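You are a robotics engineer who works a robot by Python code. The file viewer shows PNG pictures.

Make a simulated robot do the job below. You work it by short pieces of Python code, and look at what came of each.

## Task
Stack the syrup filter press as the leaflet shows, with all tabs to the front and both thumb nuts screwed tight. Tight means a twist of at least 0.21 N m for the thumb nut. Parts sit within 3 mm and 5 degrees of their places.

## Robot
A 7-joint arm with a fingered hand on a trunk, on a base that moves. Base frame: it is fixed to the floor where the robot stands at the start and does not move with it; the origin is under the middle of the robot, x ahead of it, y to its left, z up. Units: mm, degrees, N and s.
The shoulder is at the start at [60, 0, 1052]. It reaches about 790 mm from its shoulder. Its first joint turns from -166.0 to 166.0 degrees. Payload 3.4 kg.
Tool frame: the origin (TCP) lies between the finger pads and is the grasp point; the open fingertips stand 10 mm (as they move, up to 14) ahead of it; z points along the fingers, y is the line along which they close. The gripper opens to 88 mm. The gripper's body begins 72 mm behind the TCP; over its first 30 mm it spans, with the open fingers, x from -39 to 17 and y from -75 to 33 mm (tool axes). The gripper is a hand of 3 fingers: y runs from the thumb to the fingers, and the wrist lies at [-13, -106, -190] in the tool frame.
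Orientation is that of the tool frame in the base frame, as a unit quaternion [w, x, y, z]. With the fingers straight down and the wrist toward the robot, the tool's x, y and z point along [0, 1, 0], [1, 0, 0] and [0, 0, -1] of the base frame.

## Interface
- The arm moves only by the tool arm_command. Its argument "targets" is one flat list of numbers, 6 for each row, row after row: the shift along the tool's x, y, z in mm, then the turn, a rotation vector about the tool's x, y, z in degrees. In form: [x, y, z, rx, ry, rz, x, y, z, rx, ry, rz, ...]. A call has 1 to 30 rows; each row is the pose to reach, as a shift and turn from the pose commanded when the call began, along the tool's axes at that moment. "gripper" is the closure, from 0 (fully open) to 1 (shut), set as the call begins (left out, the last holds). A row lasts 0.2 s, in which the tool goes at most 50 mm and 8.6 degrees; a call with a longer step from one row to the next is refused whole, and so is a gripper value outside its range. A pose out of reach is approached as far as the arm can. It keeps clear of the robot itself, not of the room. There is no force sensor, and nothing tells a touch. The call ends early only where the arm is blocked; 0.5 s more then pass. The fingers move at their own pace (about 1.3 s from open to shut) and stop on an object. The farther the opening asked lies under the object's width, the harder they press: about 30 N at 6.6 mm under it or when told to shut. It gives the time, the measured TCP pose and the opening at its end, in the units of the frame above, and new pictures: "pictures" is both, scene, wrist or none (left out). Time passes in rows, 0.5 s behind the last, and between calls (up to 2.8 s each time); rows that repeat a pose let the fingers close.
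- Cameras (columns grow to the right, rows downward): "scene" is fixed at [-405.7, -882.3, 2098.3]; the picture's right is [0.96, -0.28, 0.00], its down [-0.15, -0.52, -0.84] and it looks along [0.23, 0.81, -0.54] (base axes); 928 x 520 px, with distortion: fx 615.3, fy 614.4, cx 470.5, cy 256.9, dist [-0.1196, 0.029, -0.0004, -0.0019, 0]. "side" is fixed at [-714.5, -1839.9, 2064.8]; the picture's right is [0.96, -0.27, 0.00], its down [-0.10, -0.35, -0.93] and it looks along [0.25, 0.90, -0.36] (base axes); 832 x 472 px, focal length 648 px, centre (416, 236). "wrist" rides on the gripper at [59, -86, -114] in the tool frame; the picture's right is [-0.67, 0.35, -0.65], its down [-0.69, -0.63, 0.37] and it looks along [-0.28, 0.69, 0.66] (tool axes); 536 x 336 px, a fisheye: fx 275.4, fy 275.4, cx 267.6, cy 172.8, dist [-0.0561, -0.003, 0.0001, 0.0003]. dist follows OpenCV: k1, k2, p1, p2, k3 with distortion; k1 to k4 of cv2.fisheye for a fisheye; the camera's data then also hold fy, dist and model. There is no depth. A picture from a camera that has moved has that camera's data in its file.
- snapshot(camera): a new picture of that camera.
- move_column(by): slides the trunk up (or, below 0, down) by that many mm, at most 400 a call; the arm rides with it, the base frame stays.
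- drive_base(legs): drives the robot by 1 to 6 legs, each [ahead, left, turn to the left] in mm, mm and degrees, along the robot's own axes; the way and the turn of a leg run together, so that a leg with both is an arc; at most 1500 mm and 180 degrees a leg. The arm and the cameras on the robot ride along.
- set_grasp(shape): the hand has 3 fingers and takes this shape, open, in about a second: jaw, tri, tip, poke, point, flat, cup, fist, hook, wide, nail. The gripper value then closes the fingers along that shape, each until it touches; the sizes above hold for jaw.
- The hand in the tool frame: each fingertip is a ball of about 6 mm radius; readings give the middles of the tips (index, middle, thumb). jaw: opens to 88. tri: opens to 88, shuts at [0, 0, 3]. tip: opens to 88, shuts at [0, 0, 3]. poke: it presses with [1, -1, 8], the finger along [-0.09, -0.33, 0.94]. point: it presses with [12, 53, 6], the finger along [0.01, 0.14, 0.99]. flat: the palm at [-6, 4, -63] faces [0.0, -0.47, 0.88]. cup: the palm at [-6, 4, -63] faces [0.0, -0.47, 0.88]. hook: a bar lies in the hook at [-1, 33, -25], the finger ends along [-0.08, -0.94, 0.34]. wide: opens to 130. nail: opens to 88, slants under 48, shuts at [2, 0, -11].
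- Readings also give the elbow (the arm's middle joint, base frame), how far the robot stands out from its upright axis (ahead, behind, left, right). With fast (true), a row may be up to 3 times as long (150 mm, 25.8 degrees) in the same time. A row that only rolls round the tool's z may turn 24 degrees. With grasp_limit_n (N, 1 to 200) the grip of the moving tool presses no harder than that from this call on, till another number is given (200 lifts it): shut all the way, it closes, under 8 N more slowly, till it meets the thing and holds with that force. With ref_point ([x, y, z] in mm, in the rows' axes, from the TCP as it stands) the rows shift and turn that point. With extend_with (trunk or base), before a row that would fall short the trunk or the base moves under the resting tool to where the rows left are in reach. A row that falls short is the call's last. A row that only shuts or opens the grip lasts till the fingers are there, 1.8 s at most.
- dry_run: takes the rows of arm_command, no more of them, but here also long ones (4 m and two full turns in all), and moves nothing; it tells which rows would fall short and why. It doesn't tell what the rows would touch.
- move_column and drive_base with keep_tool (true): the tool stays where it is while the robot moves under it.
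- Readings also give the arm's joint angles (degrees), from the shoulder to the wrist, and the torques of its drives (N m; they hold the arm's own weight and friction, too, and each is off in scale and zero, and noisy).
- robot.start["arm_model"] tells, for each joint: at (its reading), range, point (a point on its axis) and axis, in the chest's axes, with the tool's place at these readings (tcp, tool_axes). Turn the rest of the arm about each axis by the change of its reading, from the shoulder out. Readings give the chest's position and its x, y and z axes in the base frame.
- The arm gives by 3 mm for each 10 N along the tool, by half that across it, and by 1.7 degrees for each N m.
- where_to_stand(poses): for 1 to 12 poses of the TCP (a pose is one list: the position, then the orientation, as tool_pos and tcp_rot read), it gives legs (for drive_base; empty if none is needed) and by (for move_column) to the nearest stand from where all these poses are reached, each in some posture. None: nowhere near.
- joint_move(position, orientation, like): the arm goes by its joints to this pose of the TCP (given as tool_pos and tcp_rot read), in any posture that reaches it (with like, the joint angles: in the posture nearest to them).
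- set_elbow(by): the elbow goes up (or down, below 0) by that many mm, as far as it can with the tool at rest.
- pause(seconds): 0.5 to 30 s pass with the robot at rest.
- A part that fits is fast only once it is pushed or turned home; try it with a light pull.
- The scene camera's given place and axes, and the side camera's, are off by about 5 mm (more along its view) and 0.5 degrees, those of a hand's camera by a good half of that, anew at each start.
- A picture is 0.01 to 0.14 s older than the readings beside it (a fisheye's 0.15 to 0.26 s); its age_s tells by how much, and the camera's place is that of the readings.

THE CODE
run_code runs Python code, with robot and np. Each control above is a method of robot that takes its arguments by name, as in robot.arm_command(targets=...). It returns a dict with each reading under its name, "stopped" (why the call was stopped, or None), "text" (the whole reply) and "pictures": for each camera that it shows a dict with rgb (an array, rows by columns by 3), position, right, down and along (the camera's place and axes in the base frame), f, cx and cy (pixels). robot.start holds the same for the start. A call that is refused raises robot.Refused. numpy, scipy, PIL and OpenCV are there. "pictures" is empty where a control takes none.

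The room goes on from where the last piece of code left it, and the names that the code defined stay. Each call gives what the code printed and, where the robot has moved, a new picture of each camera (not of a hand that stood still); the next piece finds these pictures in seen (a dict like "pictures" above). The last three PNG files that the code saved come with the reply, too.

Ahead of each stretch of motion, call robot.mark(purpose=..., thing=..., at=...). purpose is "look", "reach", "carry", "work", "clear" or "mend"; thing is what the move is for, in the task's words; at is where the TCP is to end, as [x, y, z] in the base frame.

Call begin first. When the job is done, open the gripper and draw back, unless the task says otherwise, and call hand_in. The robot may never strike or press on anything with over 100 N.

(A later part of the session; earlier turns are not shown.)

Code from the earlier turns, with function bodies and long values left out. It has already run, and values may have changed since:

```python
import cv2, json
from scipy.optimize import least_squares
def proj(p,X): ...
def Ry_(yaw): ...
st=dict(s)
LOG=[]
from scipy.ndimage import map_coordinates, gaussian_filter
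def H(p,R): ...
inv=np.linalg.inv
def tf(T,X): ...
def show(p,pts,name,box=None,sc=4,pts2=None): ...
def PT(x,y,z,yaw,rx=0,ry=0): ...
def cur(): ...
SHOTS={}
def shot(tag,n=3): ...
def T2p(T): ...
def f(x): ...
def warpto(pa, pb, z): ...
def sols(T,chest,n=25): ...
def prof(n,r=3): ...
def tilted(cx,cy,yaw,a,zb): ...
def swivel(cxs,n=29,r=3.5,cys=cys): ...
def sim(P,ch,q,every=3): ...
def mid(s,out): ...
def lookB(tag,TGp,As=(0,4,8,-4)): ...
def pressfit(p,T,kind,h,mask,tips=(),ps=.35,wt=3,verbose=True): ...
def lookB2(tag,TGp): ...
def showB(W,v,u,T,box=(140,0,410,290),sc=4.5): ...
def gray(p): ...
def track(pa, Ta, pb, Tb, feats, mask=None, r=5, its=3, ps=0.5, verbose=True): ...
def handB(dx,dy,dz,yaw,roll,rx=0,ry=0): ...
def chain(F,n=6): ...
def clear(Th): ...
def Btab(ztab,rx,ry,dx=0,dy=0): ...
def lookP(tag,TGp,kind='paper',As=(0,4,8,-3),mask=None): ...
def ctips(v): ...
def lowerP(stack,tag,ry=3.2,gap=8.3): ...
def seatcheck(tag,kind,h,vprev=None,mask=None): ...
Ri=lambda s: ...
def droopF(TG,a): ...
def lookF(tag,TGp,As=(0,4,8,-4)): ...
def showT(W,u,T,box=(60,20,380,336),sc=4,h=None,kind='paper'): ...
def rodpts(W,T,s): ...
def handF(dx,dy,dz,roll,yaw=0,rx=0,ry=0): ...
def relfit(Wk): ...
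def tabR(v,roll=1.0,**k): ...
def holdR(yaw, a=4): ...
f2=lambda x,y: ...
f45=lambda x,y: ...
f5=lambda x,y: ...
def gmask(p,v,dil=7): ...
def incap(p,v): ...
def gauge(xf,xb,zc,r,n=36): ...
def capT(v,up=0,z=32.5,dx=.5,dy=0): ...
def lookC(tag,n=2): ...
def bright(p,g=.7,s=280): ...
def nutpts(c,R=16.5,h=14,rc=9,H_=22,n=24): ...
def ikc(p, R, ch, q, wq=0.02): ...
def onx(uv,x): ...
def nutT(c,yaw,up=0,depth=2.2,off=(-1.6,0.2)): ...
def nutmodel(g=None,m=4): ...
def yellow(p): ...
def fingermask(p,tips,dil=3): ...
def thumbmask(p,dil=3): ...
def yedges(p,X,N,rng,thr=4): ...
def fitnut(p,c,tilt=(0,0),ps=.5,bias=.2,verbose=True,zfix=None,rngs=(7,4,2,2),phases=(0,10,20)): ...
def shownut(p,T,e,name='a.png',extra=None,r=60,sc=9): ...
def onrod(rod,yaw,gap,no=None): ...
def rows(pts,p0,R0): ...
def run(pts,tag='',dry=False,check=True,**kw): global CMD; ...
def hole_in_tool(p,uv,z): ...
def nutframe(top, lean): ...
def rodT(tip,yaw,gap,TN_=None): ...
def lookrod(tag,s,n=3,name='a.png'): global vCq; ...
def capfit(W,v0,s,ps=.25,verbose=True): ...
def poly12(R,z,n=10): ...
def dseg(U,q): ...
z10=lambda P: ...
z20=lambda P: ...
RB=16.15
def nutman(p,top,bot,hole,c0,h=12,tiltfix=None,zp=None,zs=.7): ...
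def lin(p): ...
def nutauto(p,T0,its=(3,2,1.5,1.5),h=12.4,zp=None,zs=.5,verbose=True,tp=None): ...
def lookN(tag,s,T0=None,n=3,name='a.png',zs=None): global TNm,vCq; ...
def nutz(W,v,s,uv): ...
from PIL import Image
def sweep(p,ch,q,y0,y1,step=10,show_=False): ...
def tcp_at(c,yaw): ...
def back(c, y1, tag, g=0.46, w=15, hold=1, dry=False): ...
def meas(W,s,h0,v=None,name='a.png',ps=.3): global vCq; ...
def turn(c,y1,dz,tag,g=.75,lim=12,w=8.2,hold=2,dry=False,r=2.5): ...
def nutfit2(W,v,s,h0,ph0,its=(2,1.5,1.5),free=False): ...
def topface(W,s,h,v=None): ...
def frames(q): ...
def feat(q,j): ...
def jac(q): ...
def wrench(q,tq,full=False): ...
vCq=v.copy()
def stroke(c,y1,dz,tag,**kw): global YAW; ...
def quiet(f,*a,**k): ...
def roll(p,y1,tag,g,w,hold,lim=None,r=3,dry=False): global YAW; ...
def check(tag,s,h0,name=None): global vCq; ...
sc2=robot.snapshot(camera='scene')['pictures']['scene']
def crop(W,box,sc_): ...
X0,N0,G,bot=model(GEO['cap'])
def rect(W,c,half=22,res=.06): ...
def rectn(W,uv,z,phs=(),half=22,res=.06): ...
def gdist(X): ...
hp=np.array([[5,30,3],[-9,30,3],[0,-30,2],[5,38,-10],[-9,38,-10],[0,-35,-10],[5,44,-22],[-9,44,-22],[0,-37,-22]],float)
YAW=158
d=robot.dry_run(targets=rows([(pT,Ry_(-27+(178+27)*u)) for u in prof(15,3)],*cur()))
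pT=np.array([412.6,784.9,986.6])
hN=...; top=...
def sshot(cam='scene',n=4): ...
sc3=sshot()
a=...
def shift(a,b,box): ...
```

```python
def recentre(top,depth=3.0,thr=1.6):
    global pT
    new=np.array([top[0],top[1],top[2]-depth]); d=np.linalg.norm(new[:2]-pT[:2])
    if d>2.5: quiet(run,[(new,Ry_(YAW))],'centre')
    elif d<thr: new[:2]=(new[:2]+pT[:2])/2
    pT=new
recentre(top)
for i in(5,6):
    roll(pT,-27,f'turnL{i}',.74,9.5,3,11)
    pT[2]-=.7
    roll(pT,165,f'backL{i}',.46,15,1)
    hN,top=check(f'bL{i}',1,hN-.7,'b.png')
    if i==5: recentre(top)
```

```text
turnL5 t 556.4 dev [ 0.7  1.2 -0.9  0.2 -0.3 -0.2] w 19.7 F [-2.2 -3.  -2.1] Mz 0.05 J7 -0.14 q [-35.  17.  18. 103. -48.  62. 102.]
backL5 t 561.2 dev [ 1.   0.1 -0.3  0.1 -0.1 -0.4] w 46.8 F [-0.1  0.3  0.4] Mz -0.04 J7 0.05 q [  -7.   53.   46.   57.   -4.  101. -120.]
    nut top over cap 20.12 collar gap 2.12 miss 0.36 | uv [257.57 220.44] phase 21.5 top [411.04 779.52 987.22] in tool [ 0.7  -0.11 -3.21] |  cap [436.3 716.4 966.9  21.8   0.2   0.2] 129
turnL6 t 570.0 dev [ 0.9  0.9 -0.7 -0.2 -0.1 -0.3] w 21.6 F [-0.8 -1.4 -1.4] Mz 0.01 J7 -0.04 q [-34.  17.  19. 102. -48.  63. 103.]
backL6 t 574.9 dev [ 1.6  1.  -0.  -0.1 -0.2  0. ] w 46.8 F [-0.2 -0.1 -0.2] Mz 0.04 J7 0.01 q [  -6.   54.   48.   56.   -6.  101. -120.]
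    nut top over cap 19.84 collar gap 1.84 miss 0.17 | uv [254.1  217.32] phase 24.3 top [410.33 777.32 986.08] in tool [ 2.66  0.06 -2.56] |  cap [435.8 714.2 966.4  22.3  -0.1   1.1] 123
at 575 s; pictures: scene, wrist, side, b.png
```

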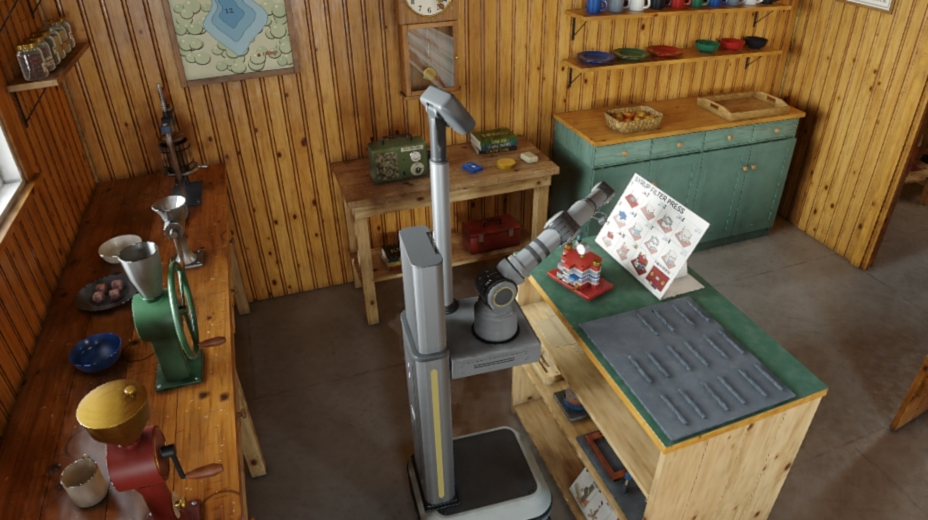

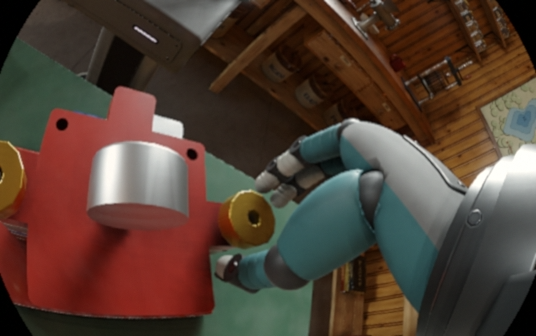

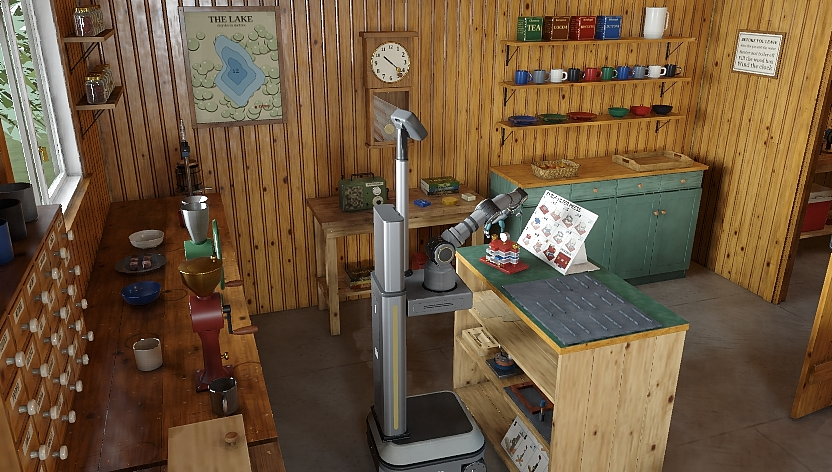

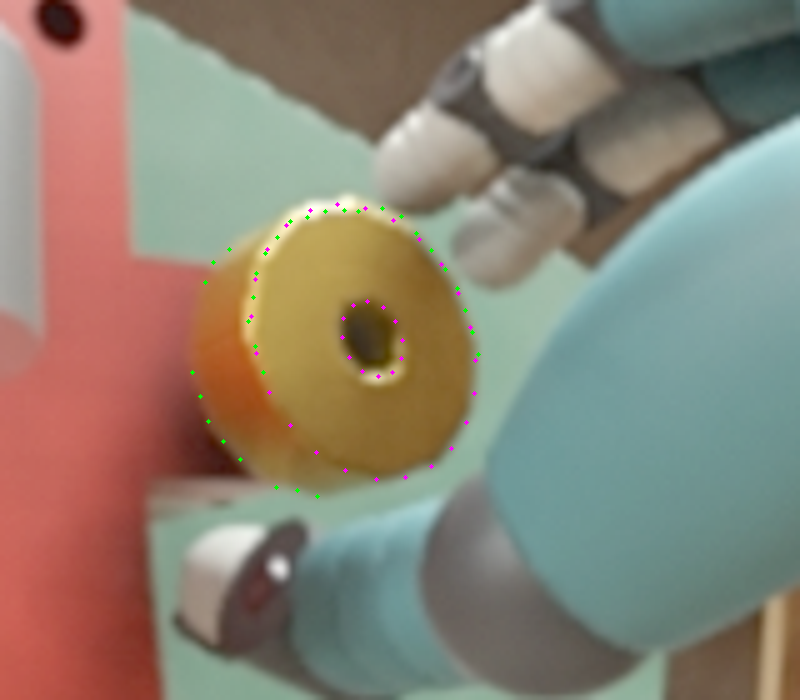

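```python
for k in range(3):
    W=shot('idle',1); v,tip,e=capfit(W,vCq,1,.3)
sc4=sshot()
for nm,box in(('front-right corner',(578,290,596,303)),('right corner',(603,278,616,292)),('left corner',(543,264,554,277))): print(nm,shift(sc2,sc4,box))
Image.fromarray(np.concatenate([crop(SHOTS[t],(0,70,300,336),3) for t in('bL6','idle')],1)).save('a.png')
Image.fromarray(np.clip(128+3*(SHOTS['idle']['rgb'].astype(int)-SHOTS['bL6']['rgb']),0,255).astype(np.uint8)).resize((1072,672)).save('b.png')
```

```text
cap [435.71 713.97 966.1   22.38  -0.28   0.28   1.17] n 125 mad 0.2 tip [409.84 776.99 981.07]
cap [435.79 713.69 966.24  22.3   -0.06   0.14   1.17] n 126 mad 0.24 tip [410.   776.68 981.47]
cap [435.8  713.72 966.01  22.35  -0.2    0.26   1.11] n 129 mad 0.21 tip [409.97 776.74 981.07]
front-right corner [1.85 1.28]
right corner [1.27 0.85]
left corner [0.61 1.56]
at 579 s; pictures: a.png, b.png
```

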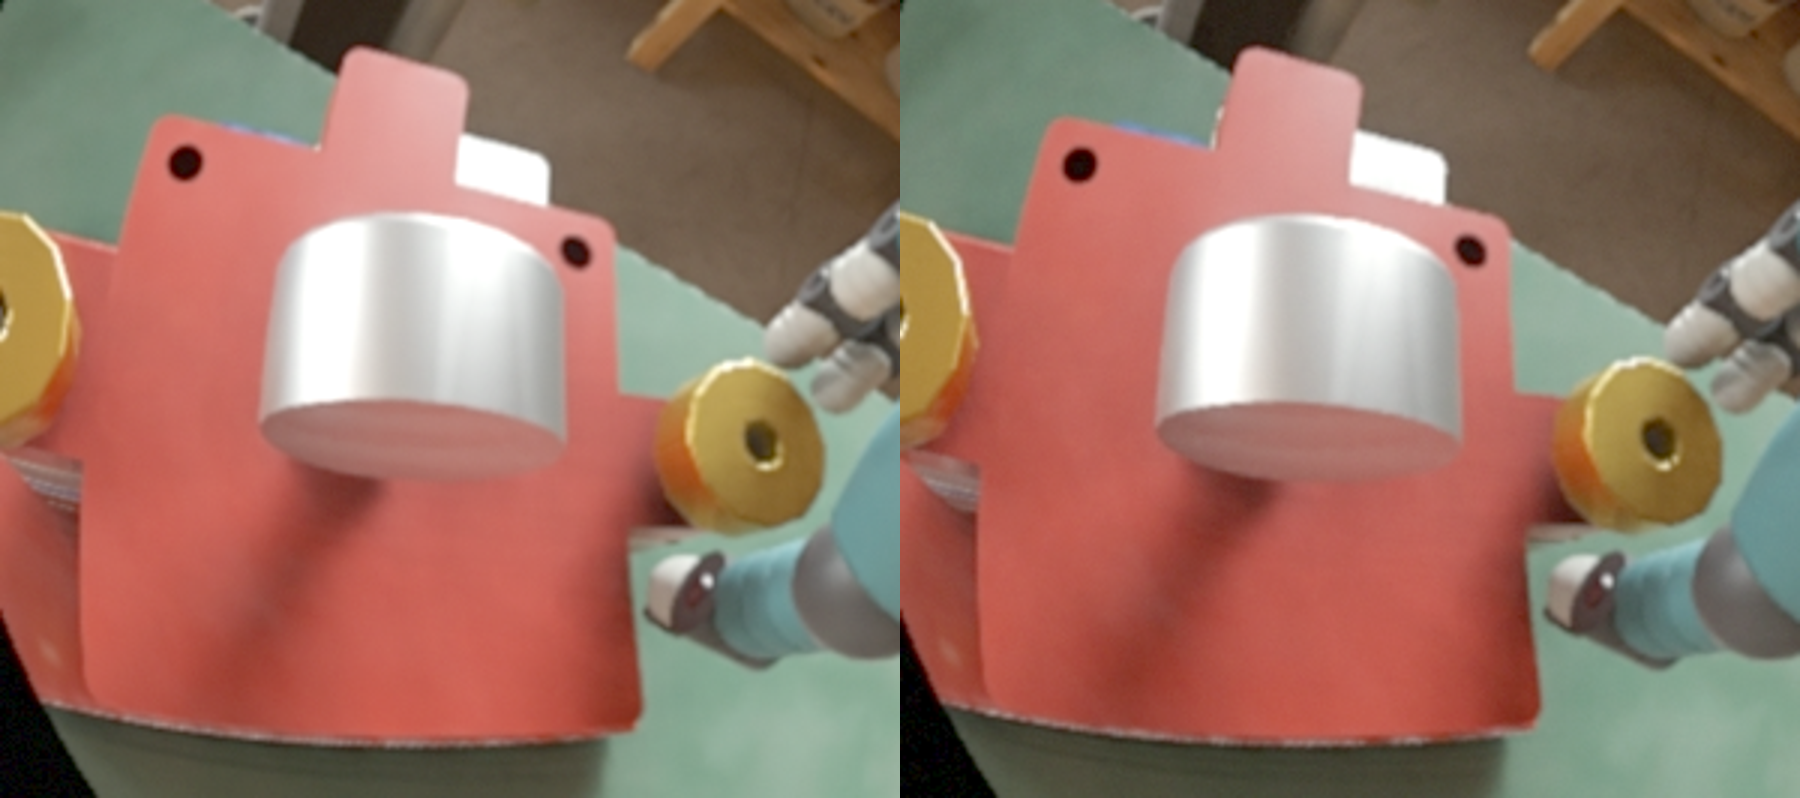

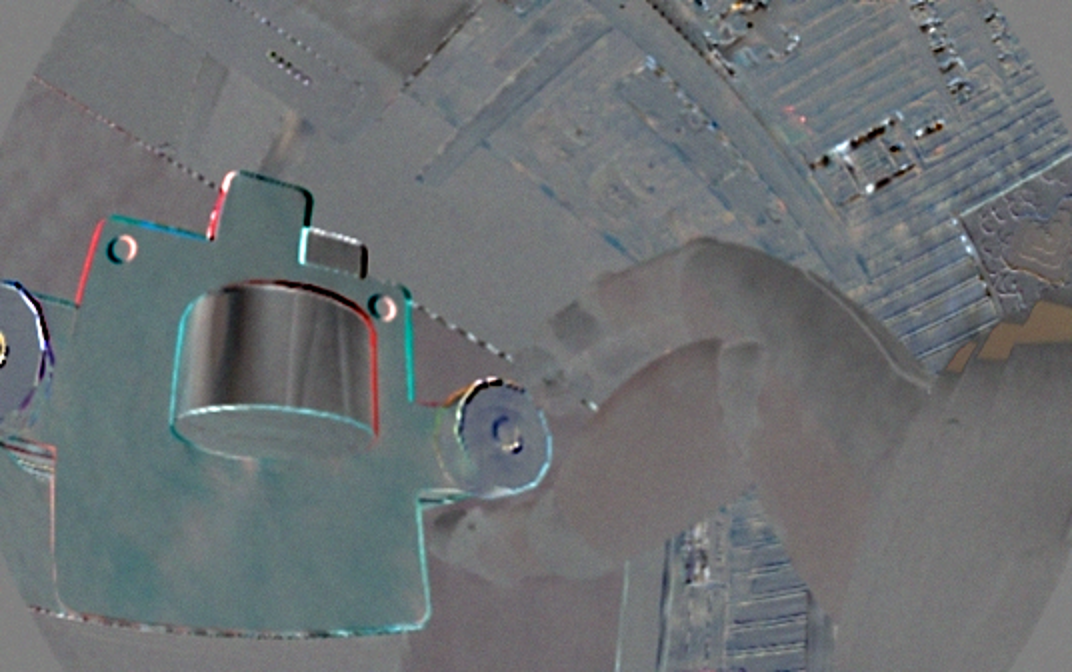

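```python
ims=[]; v=np.array([436.65,721.31,966.16,20.29,0,0])
for t in('bL0','bL1','bL2','bL3','bL4','bL5','bL6','idle'):
    W=SHOTS[t]; v,tip,e=capfit(W,v,1,.3,False); c=tf(PT(*v),[0,-68.05,18])[0]; print(t,v.round(1))
    im=rect(W,c,21,.1).copy(); cv2.putText(im,t,(5,25),0,.8,(255,255,255),2); ims.append(im)
Image.fromarray(np.concatenate([np.concatenate(ims[:4],1),np.concatenate(ims[4:],1)],0)).save('a.png')
```

```text
bL0 [436.6 721.3 966.2  20.3   0.4   0.3]
bL1 [436.2 722.6 965.9  20.2   0.1  -0.1]
bL2 [434.9 719.3 967.3  20.7   0.1  -0.2]
bL3 [435.1 716.8 966.4  21.2   0.5   0.1]
bL4 [435.8 717.  965.6  21.3   0.5   0. ]
bL5 [436.3 716.4 966.9  21.8   0.2   0.2]
bL6 [435.8 714.2 966.4  22.3  -0.1   1.1]
idle [435.8 713.7 966.   22.3  -0.2   0.3]
at 579 s; pictures: a.png
```

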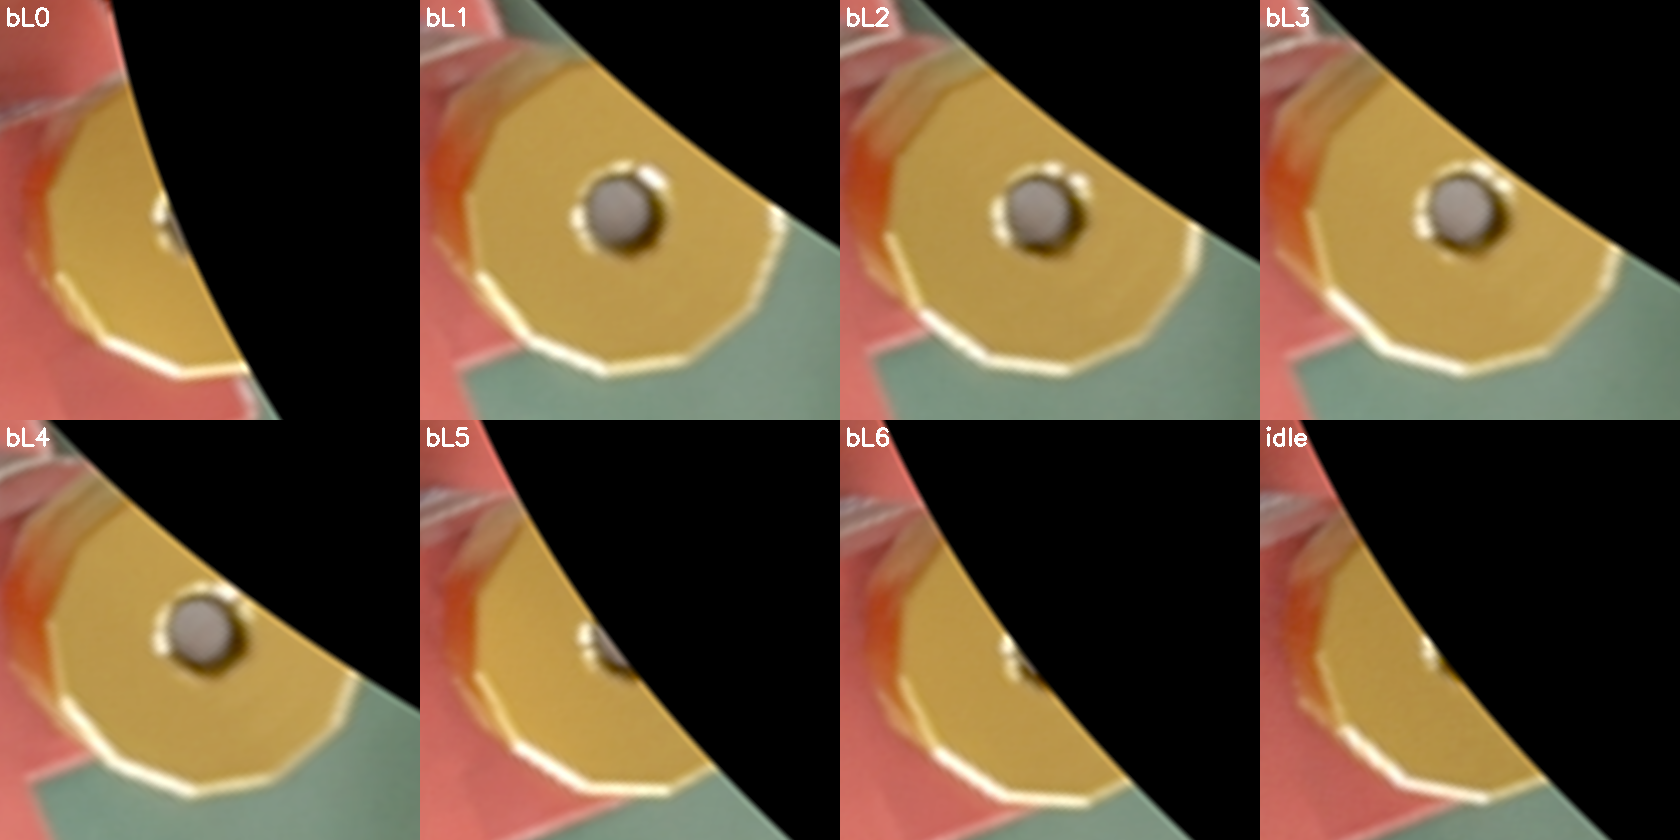

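```python
vCq=np.array([435.8,713.6,966.1,22.35,0,.2]); recentre(np.array([410.0,776.4,985.9]))
for i in(7,8):
    roll(pT,-25,f'turnL{i}',.74,10,3,11)
    pT[2]-=.6; pT[1]-=.5
    roll(pT,165,f'backL{i}',.46,15,1)
    hN,top=check(f'bL{i}',1,hN-.7,'b.png')
    if i==7: recentre(top)
```

```text
turnL7 t 588.5 dev [ 0.7  0.4  0.2 -0.3 -0.  -0.4] w 16.0 F [-1.1 -0.8 -1.4] Mz 0.03 J7 -0.04 q [-31.  16.  22. 104. -50.  62. 102.]
backL7 t 593.4 dev [ 1.3  0.8 -0.5  0.3 -0.  -0.3] w 46.8 F [-0.4  0.1 -0.1] Mz 0.05 J7 0.02 q [  -5.   54.   48.   58.   -5.  101. -120.]
    nut top over cap 20.19 collar gap 2.19 miss 0.53 | uv [256.23 220.41] phase 25.2 top [410.27 774.14 985.63] in tool [ 1.63 -0.72 -3.33] |  cap [436.5 711.2 965.8  22.6  -0.3   0. ] 122
turnL8 t 601.1 dev [ 1.6  0.7 -0.1 -0.1 -0.1 -0.2] w 19.2 F [-1.2 -3.3  1.1] Mz -0.05 J7 -0.04 q [-29.  16.  23. 105. -50.  61. 102.]
backL8 t 605.9 dev [ 1.1  1.   0.1  0.3  0.  -0.4] w 48.6 F [ 0.1 -0.1  0.7] Mz 0.06 J7 0.01 q [  -4.   54.   49.   59.   -6.  100. -120.]
    nut top over cap 20.22 collar gap 2.22 miss 0.54 | uv [259.5  222.82] phase 8.3 top [410.79 774.4  985.22] in tool [-0.87 -0.31 -3.19] |  cap [438.3 712.1 965.3  23.8  -0.3   0. ] 108
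at 606 s; pictures: scene, wrist, side, b.png
```

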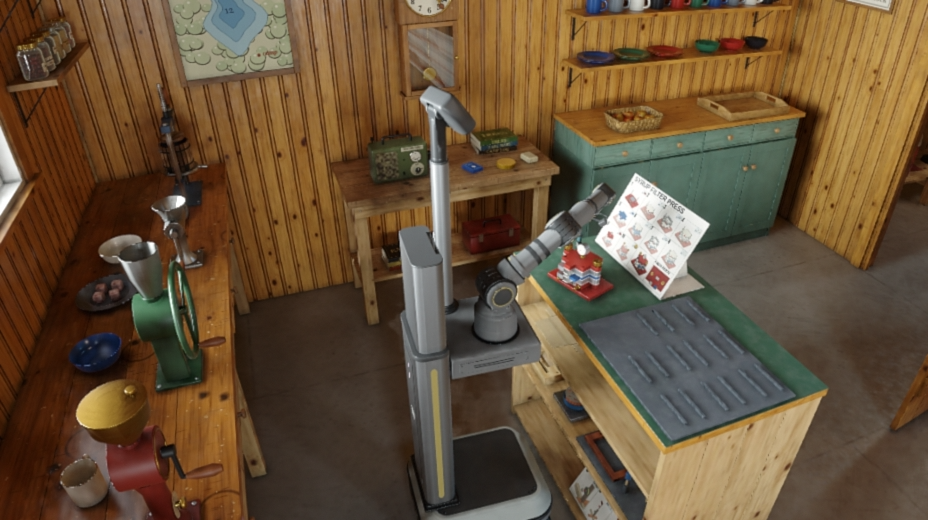

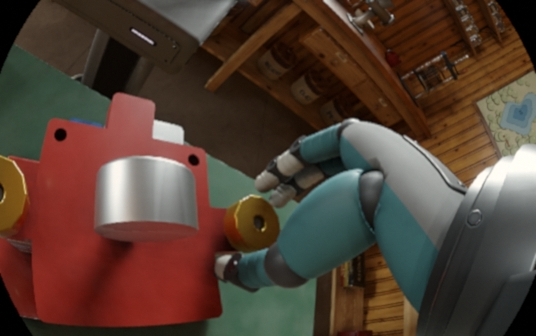

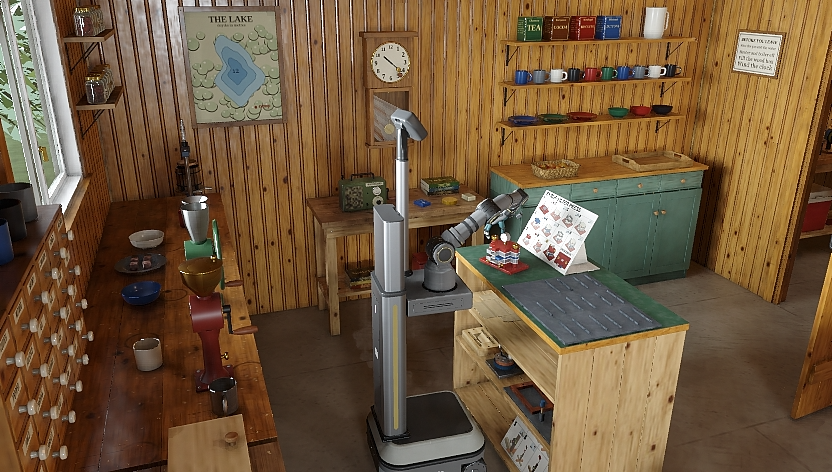

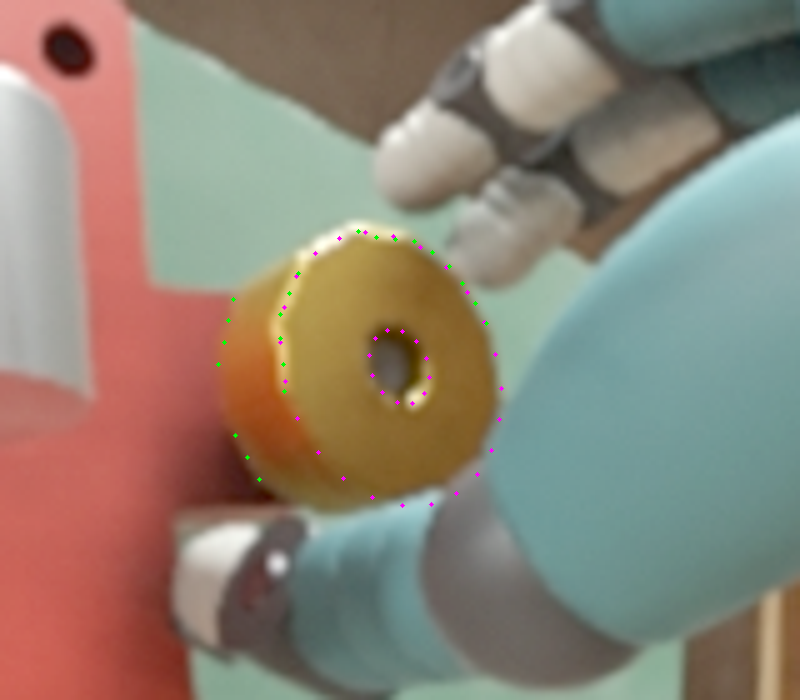

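```python
recentre(top-[0,.4,.8],depth=3.2); print(pT)
roll(pT,-23,'turnL9',.74,10,3,11); print(st['fingertips'])
W=shot('tL9',1); show(bright(W,.6,290),None,'a.png',(130,150,340,320),5)
pT[2]-=.6; pT[1]-=.4
roll(pT,165,'backL9',.46,15,1)
hN,top=check('bL9',1,19,'b.png')
```

```text
[410.53 773.82 981.22]
turnL9 t 611.8 dev [-1.1 -0.2 -0.3  0.2 -0.3  0.4] w 25.6 F [1.4 2.4 0.9] Mz -0.33 J7 0.36 q [-28.  14.  24. 107. -50.  58. 100.]
[[5.4, 18.4, 2.9], [-8.7, 16.7, 1.2], [-1.6, -19.5, 2.7]]
backL9 t 616.7 dev [ 1.2  1.1  0.1  0.1 -0.2 -0.1] w 45.9 F [-0.9  0.1 -0.3] Mz 0.01 J7 0.06 q [  -3.   54.   51.   59.   -8.  100. -119.]
    nut top over cap 19.98 collar gap 1.98 miss 0.01 | uv [261.35 222.09] phase 23.7 top [411.43 774.52 985.38] in tool [-1.3  -0.58 -4.76] |  cap [437.2 711.5 965.7  22.3  -0.3   0.2] 118
at 617 s; pictures: scene, wrist, side, a.png, b.png
```

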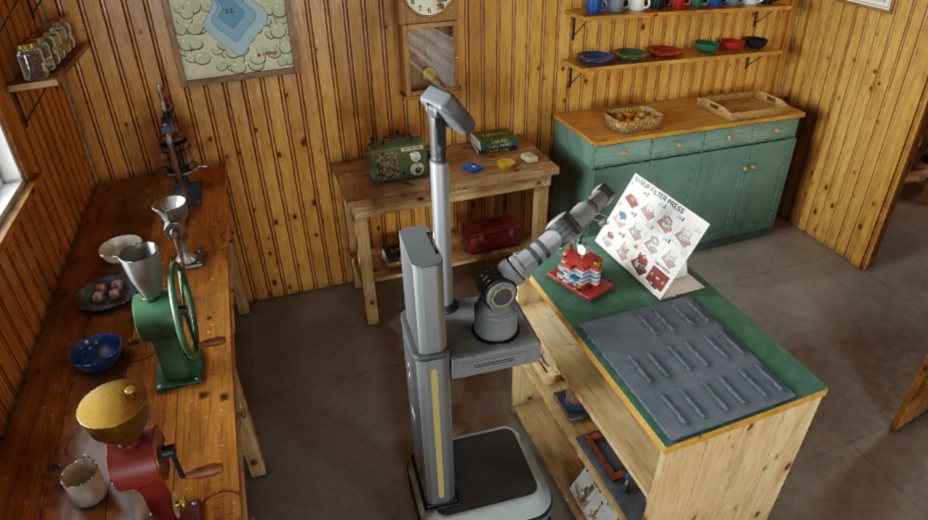

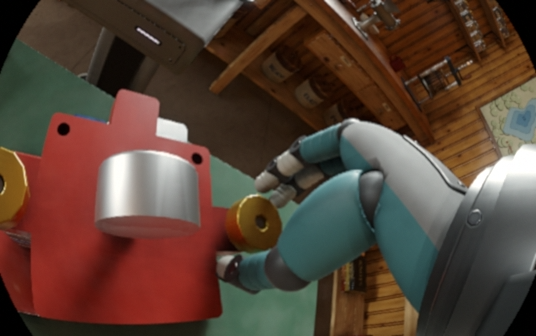

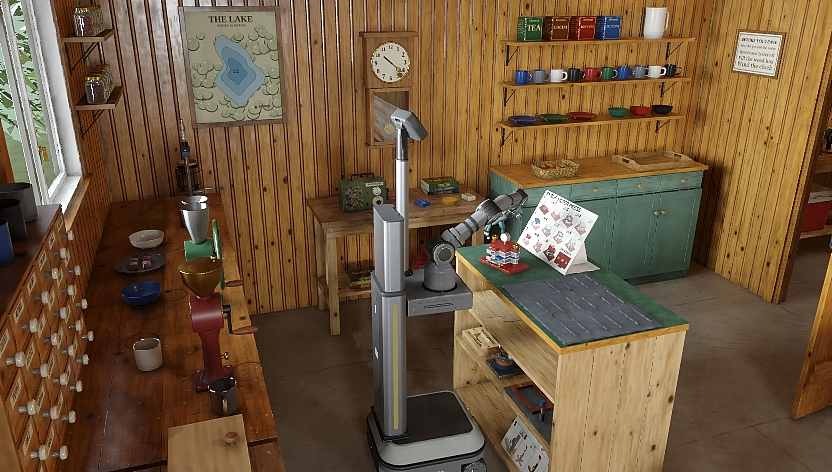

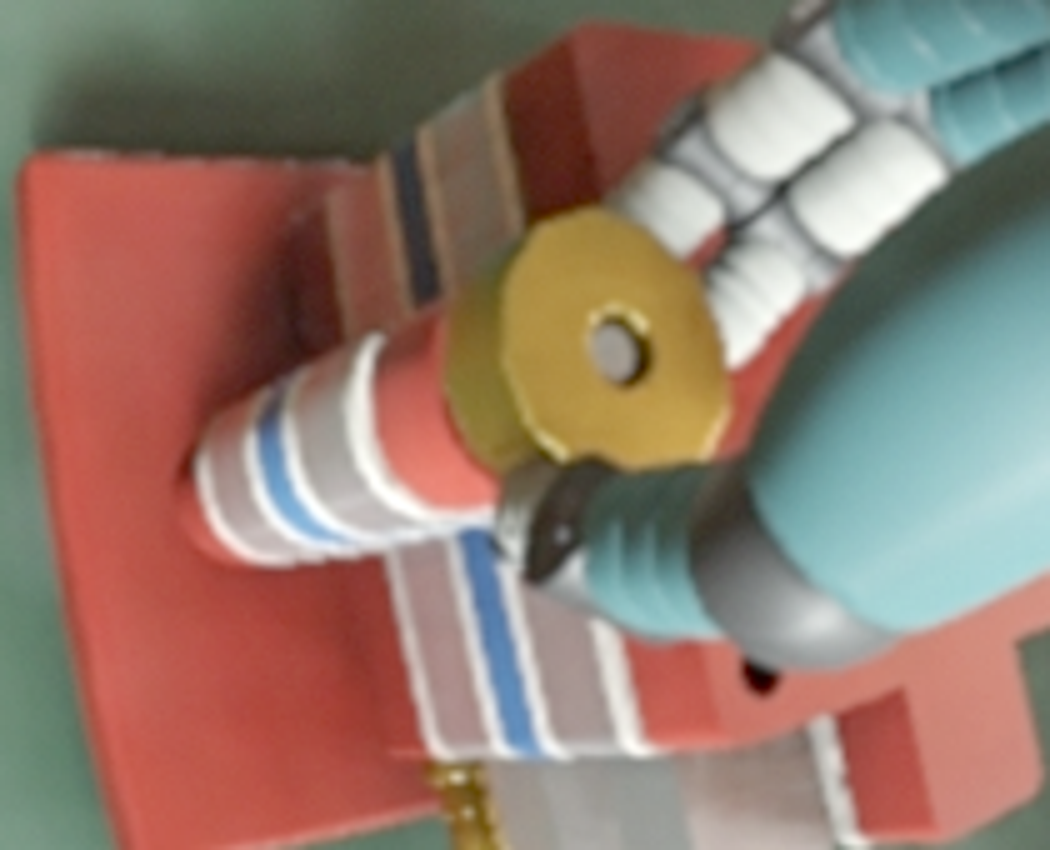

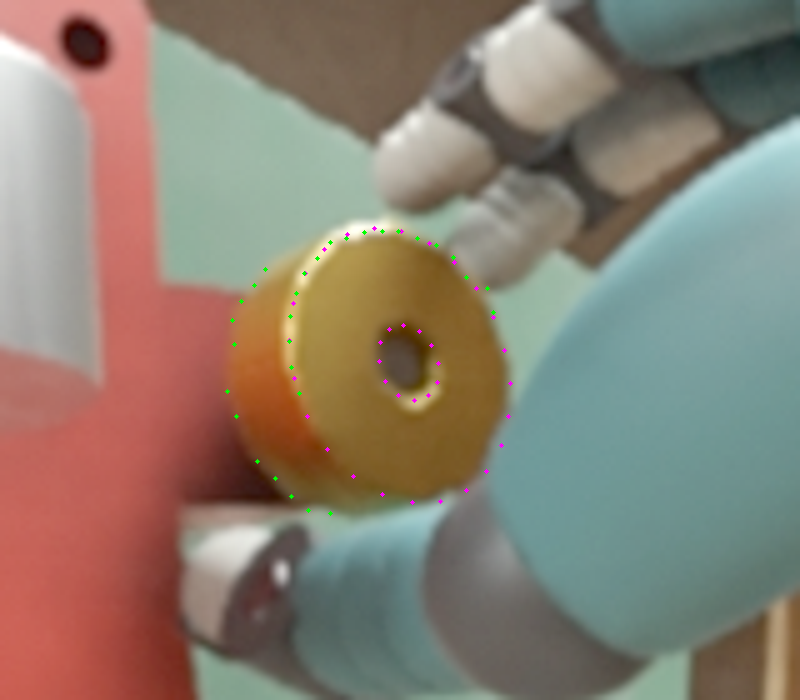

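```python
Ws=[]
for k in range(3):
    W=shot('idle',1); Ws.append(W); v,tip,e=capfit(W,vCq,1,.3)
Image.fromarray(np.clip(128+3*(Ws[-1]['rgb'].astype(int)-SHOTS['bL9']['rgb']),0,255).astype(np.uint8)).resize((1072,672)).save('b.png')
ims=[rect(W_,tf(PT(*v),[0,-68.05,18])[0],21,.1) for W_ in [SHOTS['bL9']]+Ws]+[rect(W_,tf(PT(*v),[0,68.05,19.5])[0],21,.1) for W_ in [SHOTS['bL9']]+Ws]
Image.fromarray(np.concatenate([np.concatenate(ims[:4],1),np.concatenate(ims[4:],1)],0)).save('a.png')
l=[l for l in LOG if l[0]=='turnL9'][-1]; x,sd,r_=wrench(np.array(l[1]['joint angles']),l[1]['joint torques']); print(x.round(2),sd.round(2),r_.round(2))
```

```text
cap [437.23 711.46 965.77  22.3   -0.3    0.18   0.94] n 115 mad 0.13 tip [411.42 774.51 980.7 ]
cap [437.25 711.46 965.76  22.32  -0.31   0.2    0.93] n 113 mad 0.12 tip [411.42 774.51 980.68]
cap [437.24 711.45 965.75  22.31  -0.31   0.18   0.92] n 116 mad 0.12 tip [411.42 774.5  980.69]
[ 1.42  2.38  0.86 -0.05 -0.02 -0.33] [0.67 0.55 0.86 0.09 0.09 0.07] [-0.43 -0.02 -0.07 -1.43 -0.11 -0.28  0.33]
at 617 s; pictures: b.png, a.png
```

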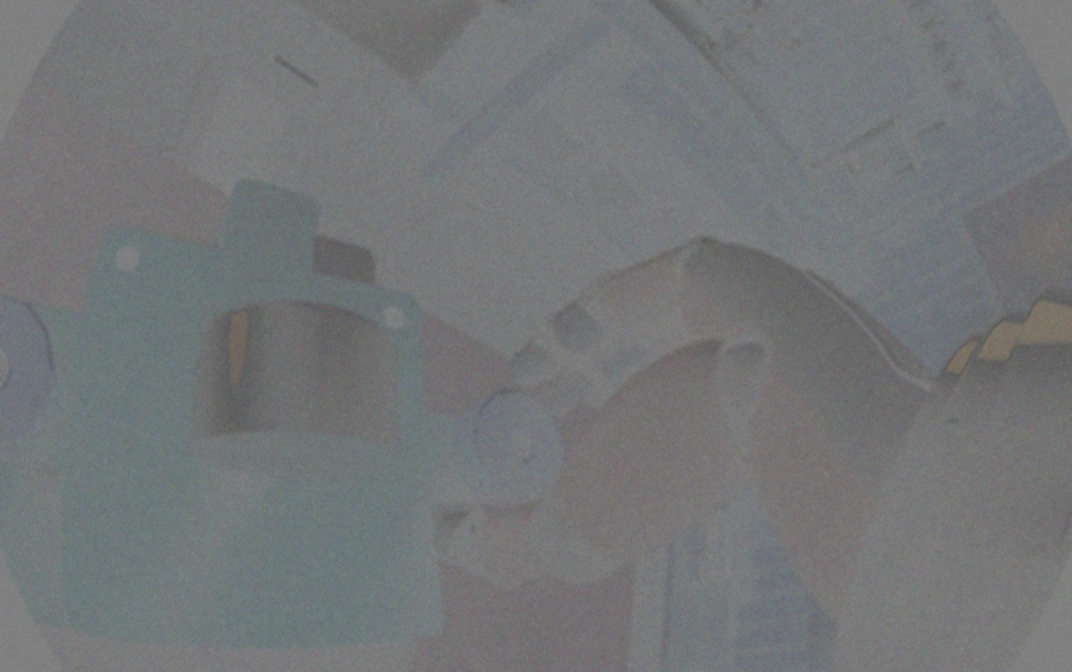

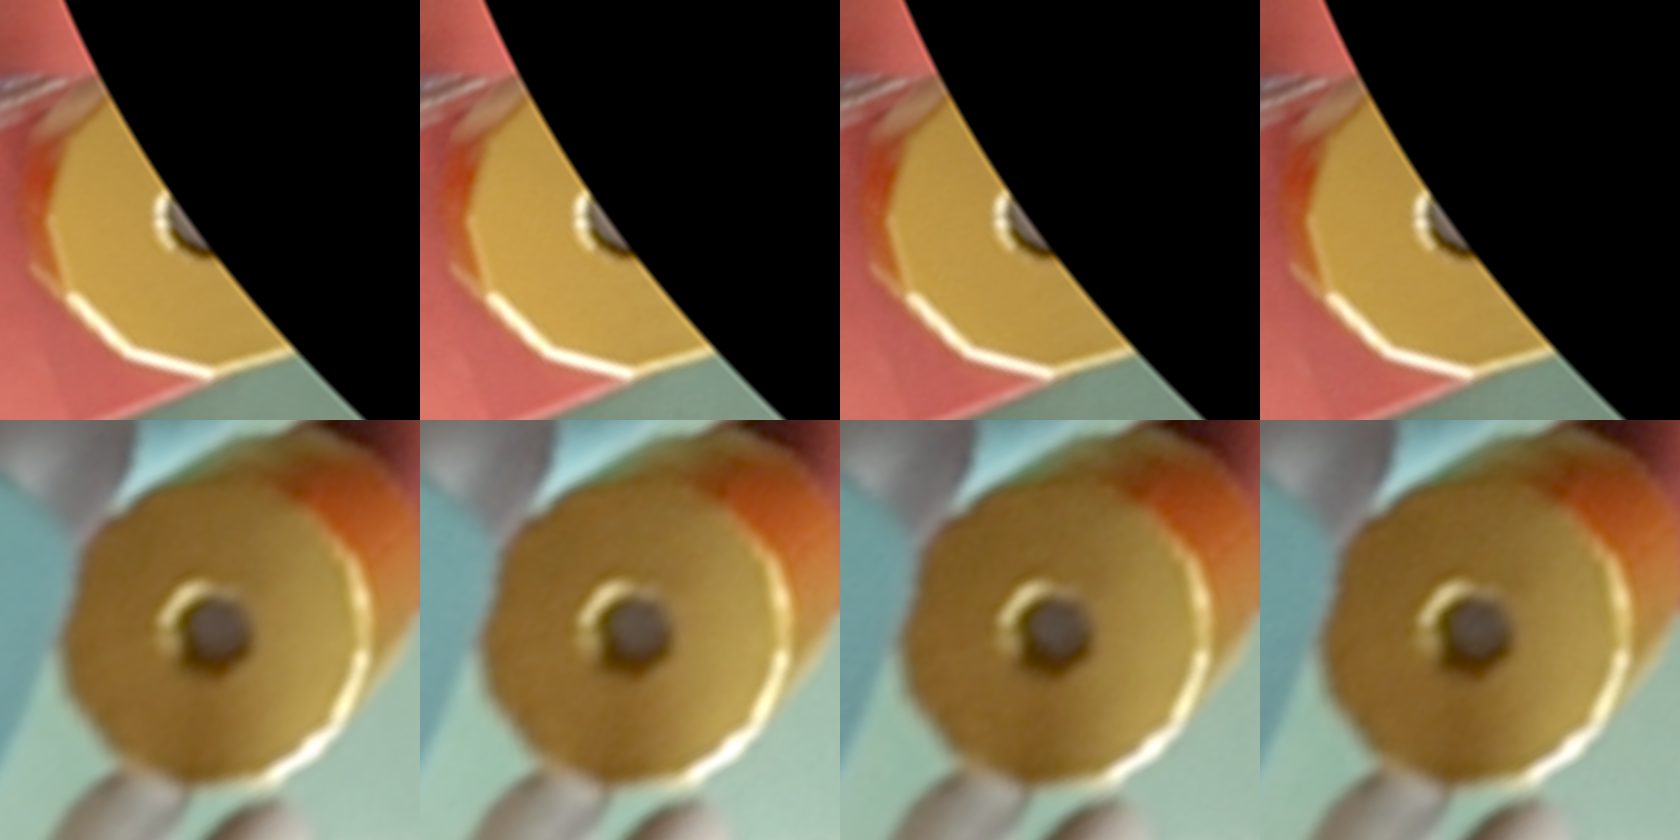

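```python
pT=np.array([410.7,775.1,981.0])
x=roll(pT,125,'tightL',.75,7,4,13,r=2); print(st['fingertips'],st['joint torques'])
W=shot('tL10',2); show(bright(W,.6,290),None,'a.png',(130,150,340,320),5)
v,tip,e=capfit(W,vCq,1,.3); h,top,v=meas(W,1,19.5,v,'b.png')
```

```text
tightL t 619.5 dev [ 1.5  0.7  0.2  0.1  0.  -0.1] w 24.9 F [2.  0.9 1. ] Mz -0.19 J7 0.11 q [ 11.  40.  51.  82.   7.  71. -95.]
[[6.0, 18.3, 2.6], [-9.4, 15.9, 3.0], [1.3, -17.3, 2.4]] [0.38, -8.58, 4.08, -5.46, 0.65, -0.53, 0.11]
cap [436.2  711.44 965.1   22.04   0.15   0.38   0.94] n 79 mad 0.11 tip [410.78 774.51 980.58]
nut top over cap 20.0 collar gap 2.0 miss 0.38
uv [258.62 219.79] phase 23.8 top [410.82 774.51 985.29] in tool [ 0.24 -0.55 -4.29]
at 620 s; pictures: scene, wrist, side, a.png, b.png
```

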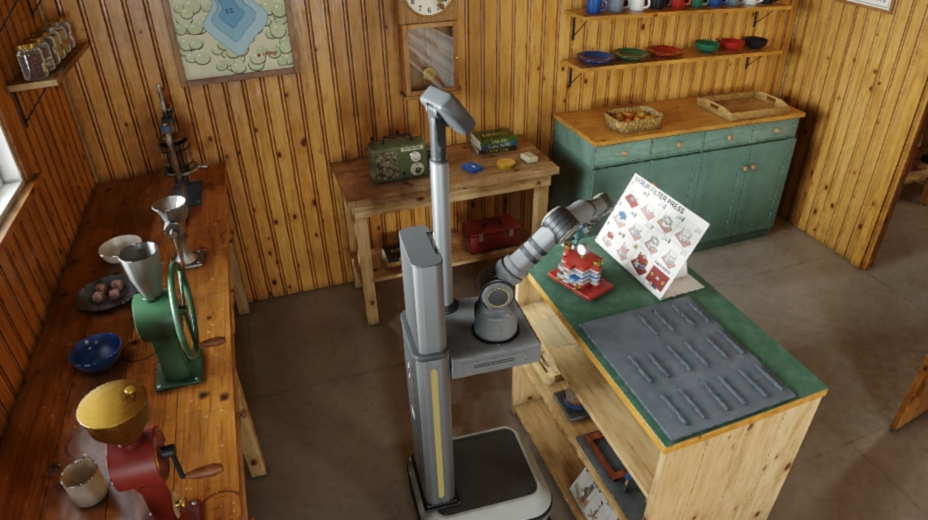

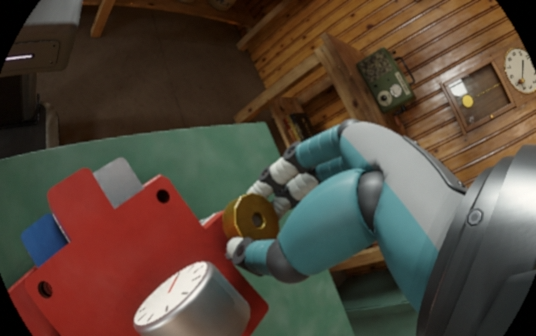

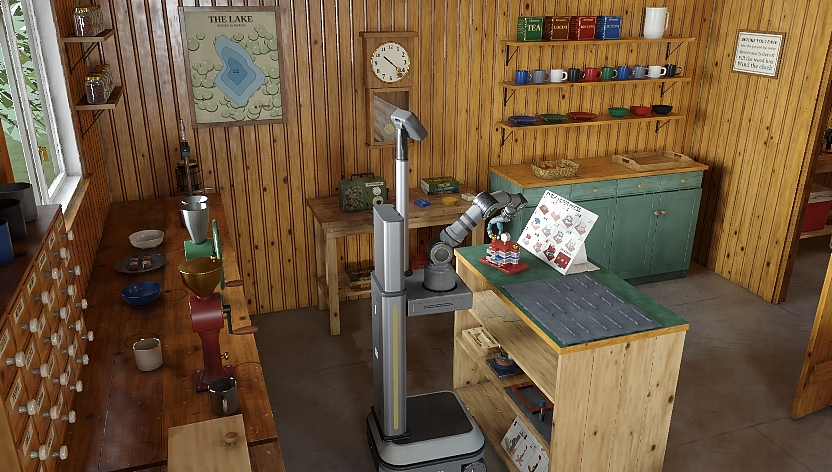

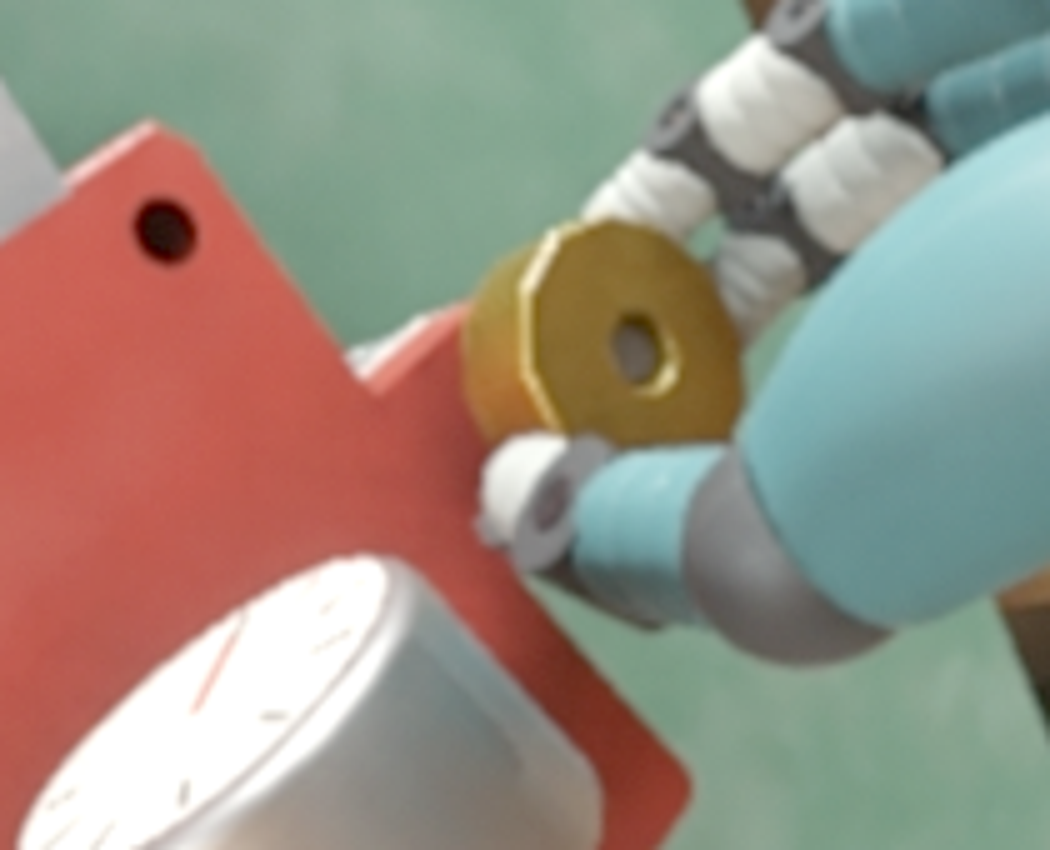

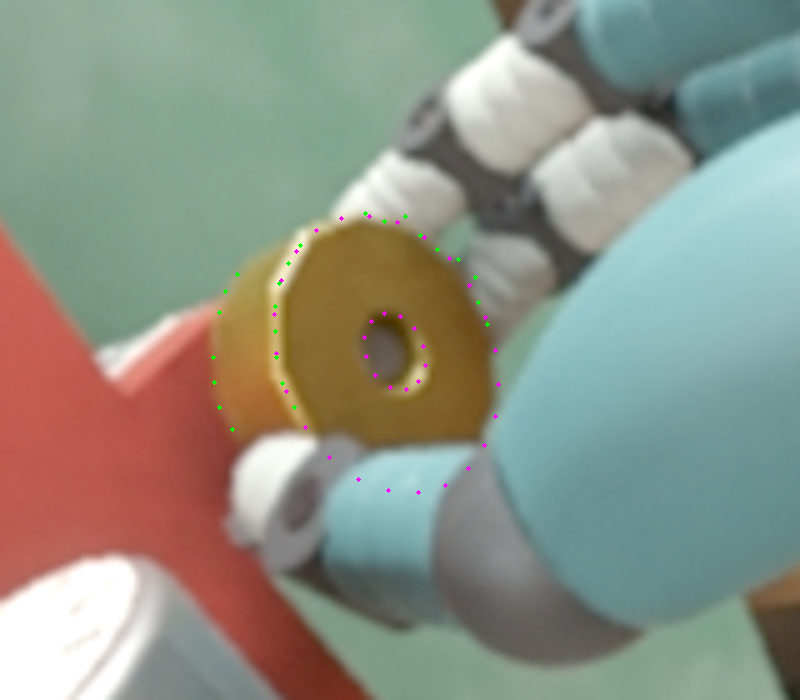

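```python
def rayc(tag,s,h0,v0=None):
    W=SHOTS[tag]; v,tip,e=capfit(W,vCq if v0 is None else v0,s,.5,False); Tc=PT(*v); best=None
    for ph in(0,10,20):
        T0_=Tc@PT(0,s*68.05,h0,ph); T_,e2=nutauto(W,T0_,its=(3,2,1.5,1.5),verbose=False,tp=.3,zp=T0_[2,3],zs=.5)
        x=np.mean(np.minimum([min(abs(dseg(proj(W,tf(T_,poly12(RB+.1,z))),q)) for z in(-.35,-12.1)) for q in e2],.6))-.01*len(e2)
        if best is None or x<best[0]: best=(x,T_,e2)
    T_=best[1]; Ti=inv(Tc); c=tf(Ti,W['position'])[0]; d=tf(Ti,T_[:3,3])[0]-c; d/=np.linalg.norm(d)
    print(tag,v.round(2),len(e),'phase rel cap',round((T2p(T_)[3]-v[3])%30,1),'uv',proj(W,T_[:3,3][None])[0].round(1),len(best[2])); return c,d
def tri(rs):
    A=sum(np.eye(3)-np.outer(d,d) for c,d in rs); b=sum((np.eye(3)-np.outer(d,d))@c for c,d in rs); X=np.linalg.solve(A,b)
    return X.round(2),[round(float(np.linalg.norm(np.cross(X-c,d))),2) for c,d in rs]
rs=[rayc(t,1,19.3) for t in('tL9','bL9','tL10')]; print(tri(rs))
v0=np.array([435.6,721.5,965.6,20.3,0,0])
print(tri([rayc(t,-1,18.3,v0) for t in('tR8','bR8')]))
print(tri([rayc(t,-1,18.3,v0) for t in('tR9','bR9')]))
Image.fromarray(np.concatenate([crop(SHOTS[t],(243,205,275,237),9) for t in('bR7','bR8','bR9','bR10','bL8','bL9')],1)).save('a.png')
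W=SHOTS['tL9']; v,tip,e=capfit(W,vCq,1,.5); show(bright(W,.6,290),proj(W,tf(PT(*v),X0)),'c.png',(130,140,360,336),5,e)
```

```text
tL9 [435.41 712.47 964.87  20.79   0.27   0.59] 94 phase rel cap 10.7 uv [255.6 220.9] 25
bL9 [437.24 711.47 965.74  22.32  -0.32   0.21] 115 phase rel cap 1.4 uv [261.4 222.1] 30
tL10 [436.21 711.42 965.07  22.03   0.22   0.41] 79 phase rel cap 1.7 uv [258.6 219.8] 24
(array([-0.75, 68.48, 19.45]), [1.08, 0.59, 0.51])
tR8 [438.58 721.78 966.41  17.88   1.27  -0.3 ] 39 phase rel cap 17.6 uv [257.5 220.3] 22
bR8 [435.69 721.37 965.51  20.32   0.07   0.21] 135 phase rel cap 17.1 uv [258.5 221.1] 26
(array([ -0.69, -67.32,  19.15]), [0.52, 0.52])
tR9 [437.2  721.99 965.52  19.31   1.68  -0.44] 39 phase rel cap 18.5 uv [257.1 222.3] 16
bR9 [435.62 721.45 965.68  20.23   0.55   0.07] 134 phase rel cap 5.5 uv [259.6 218.7] 31
(array([ -0.28, -66.75,  19.63]), [0.22, 0.22])
cap [435.41 712.47 964.87  20.79   0.27   0.59   0.76] n 94 mad 0.13 tip [411.42 776.08 980.49]
at 620 s; pictures: a.png, c.png
```

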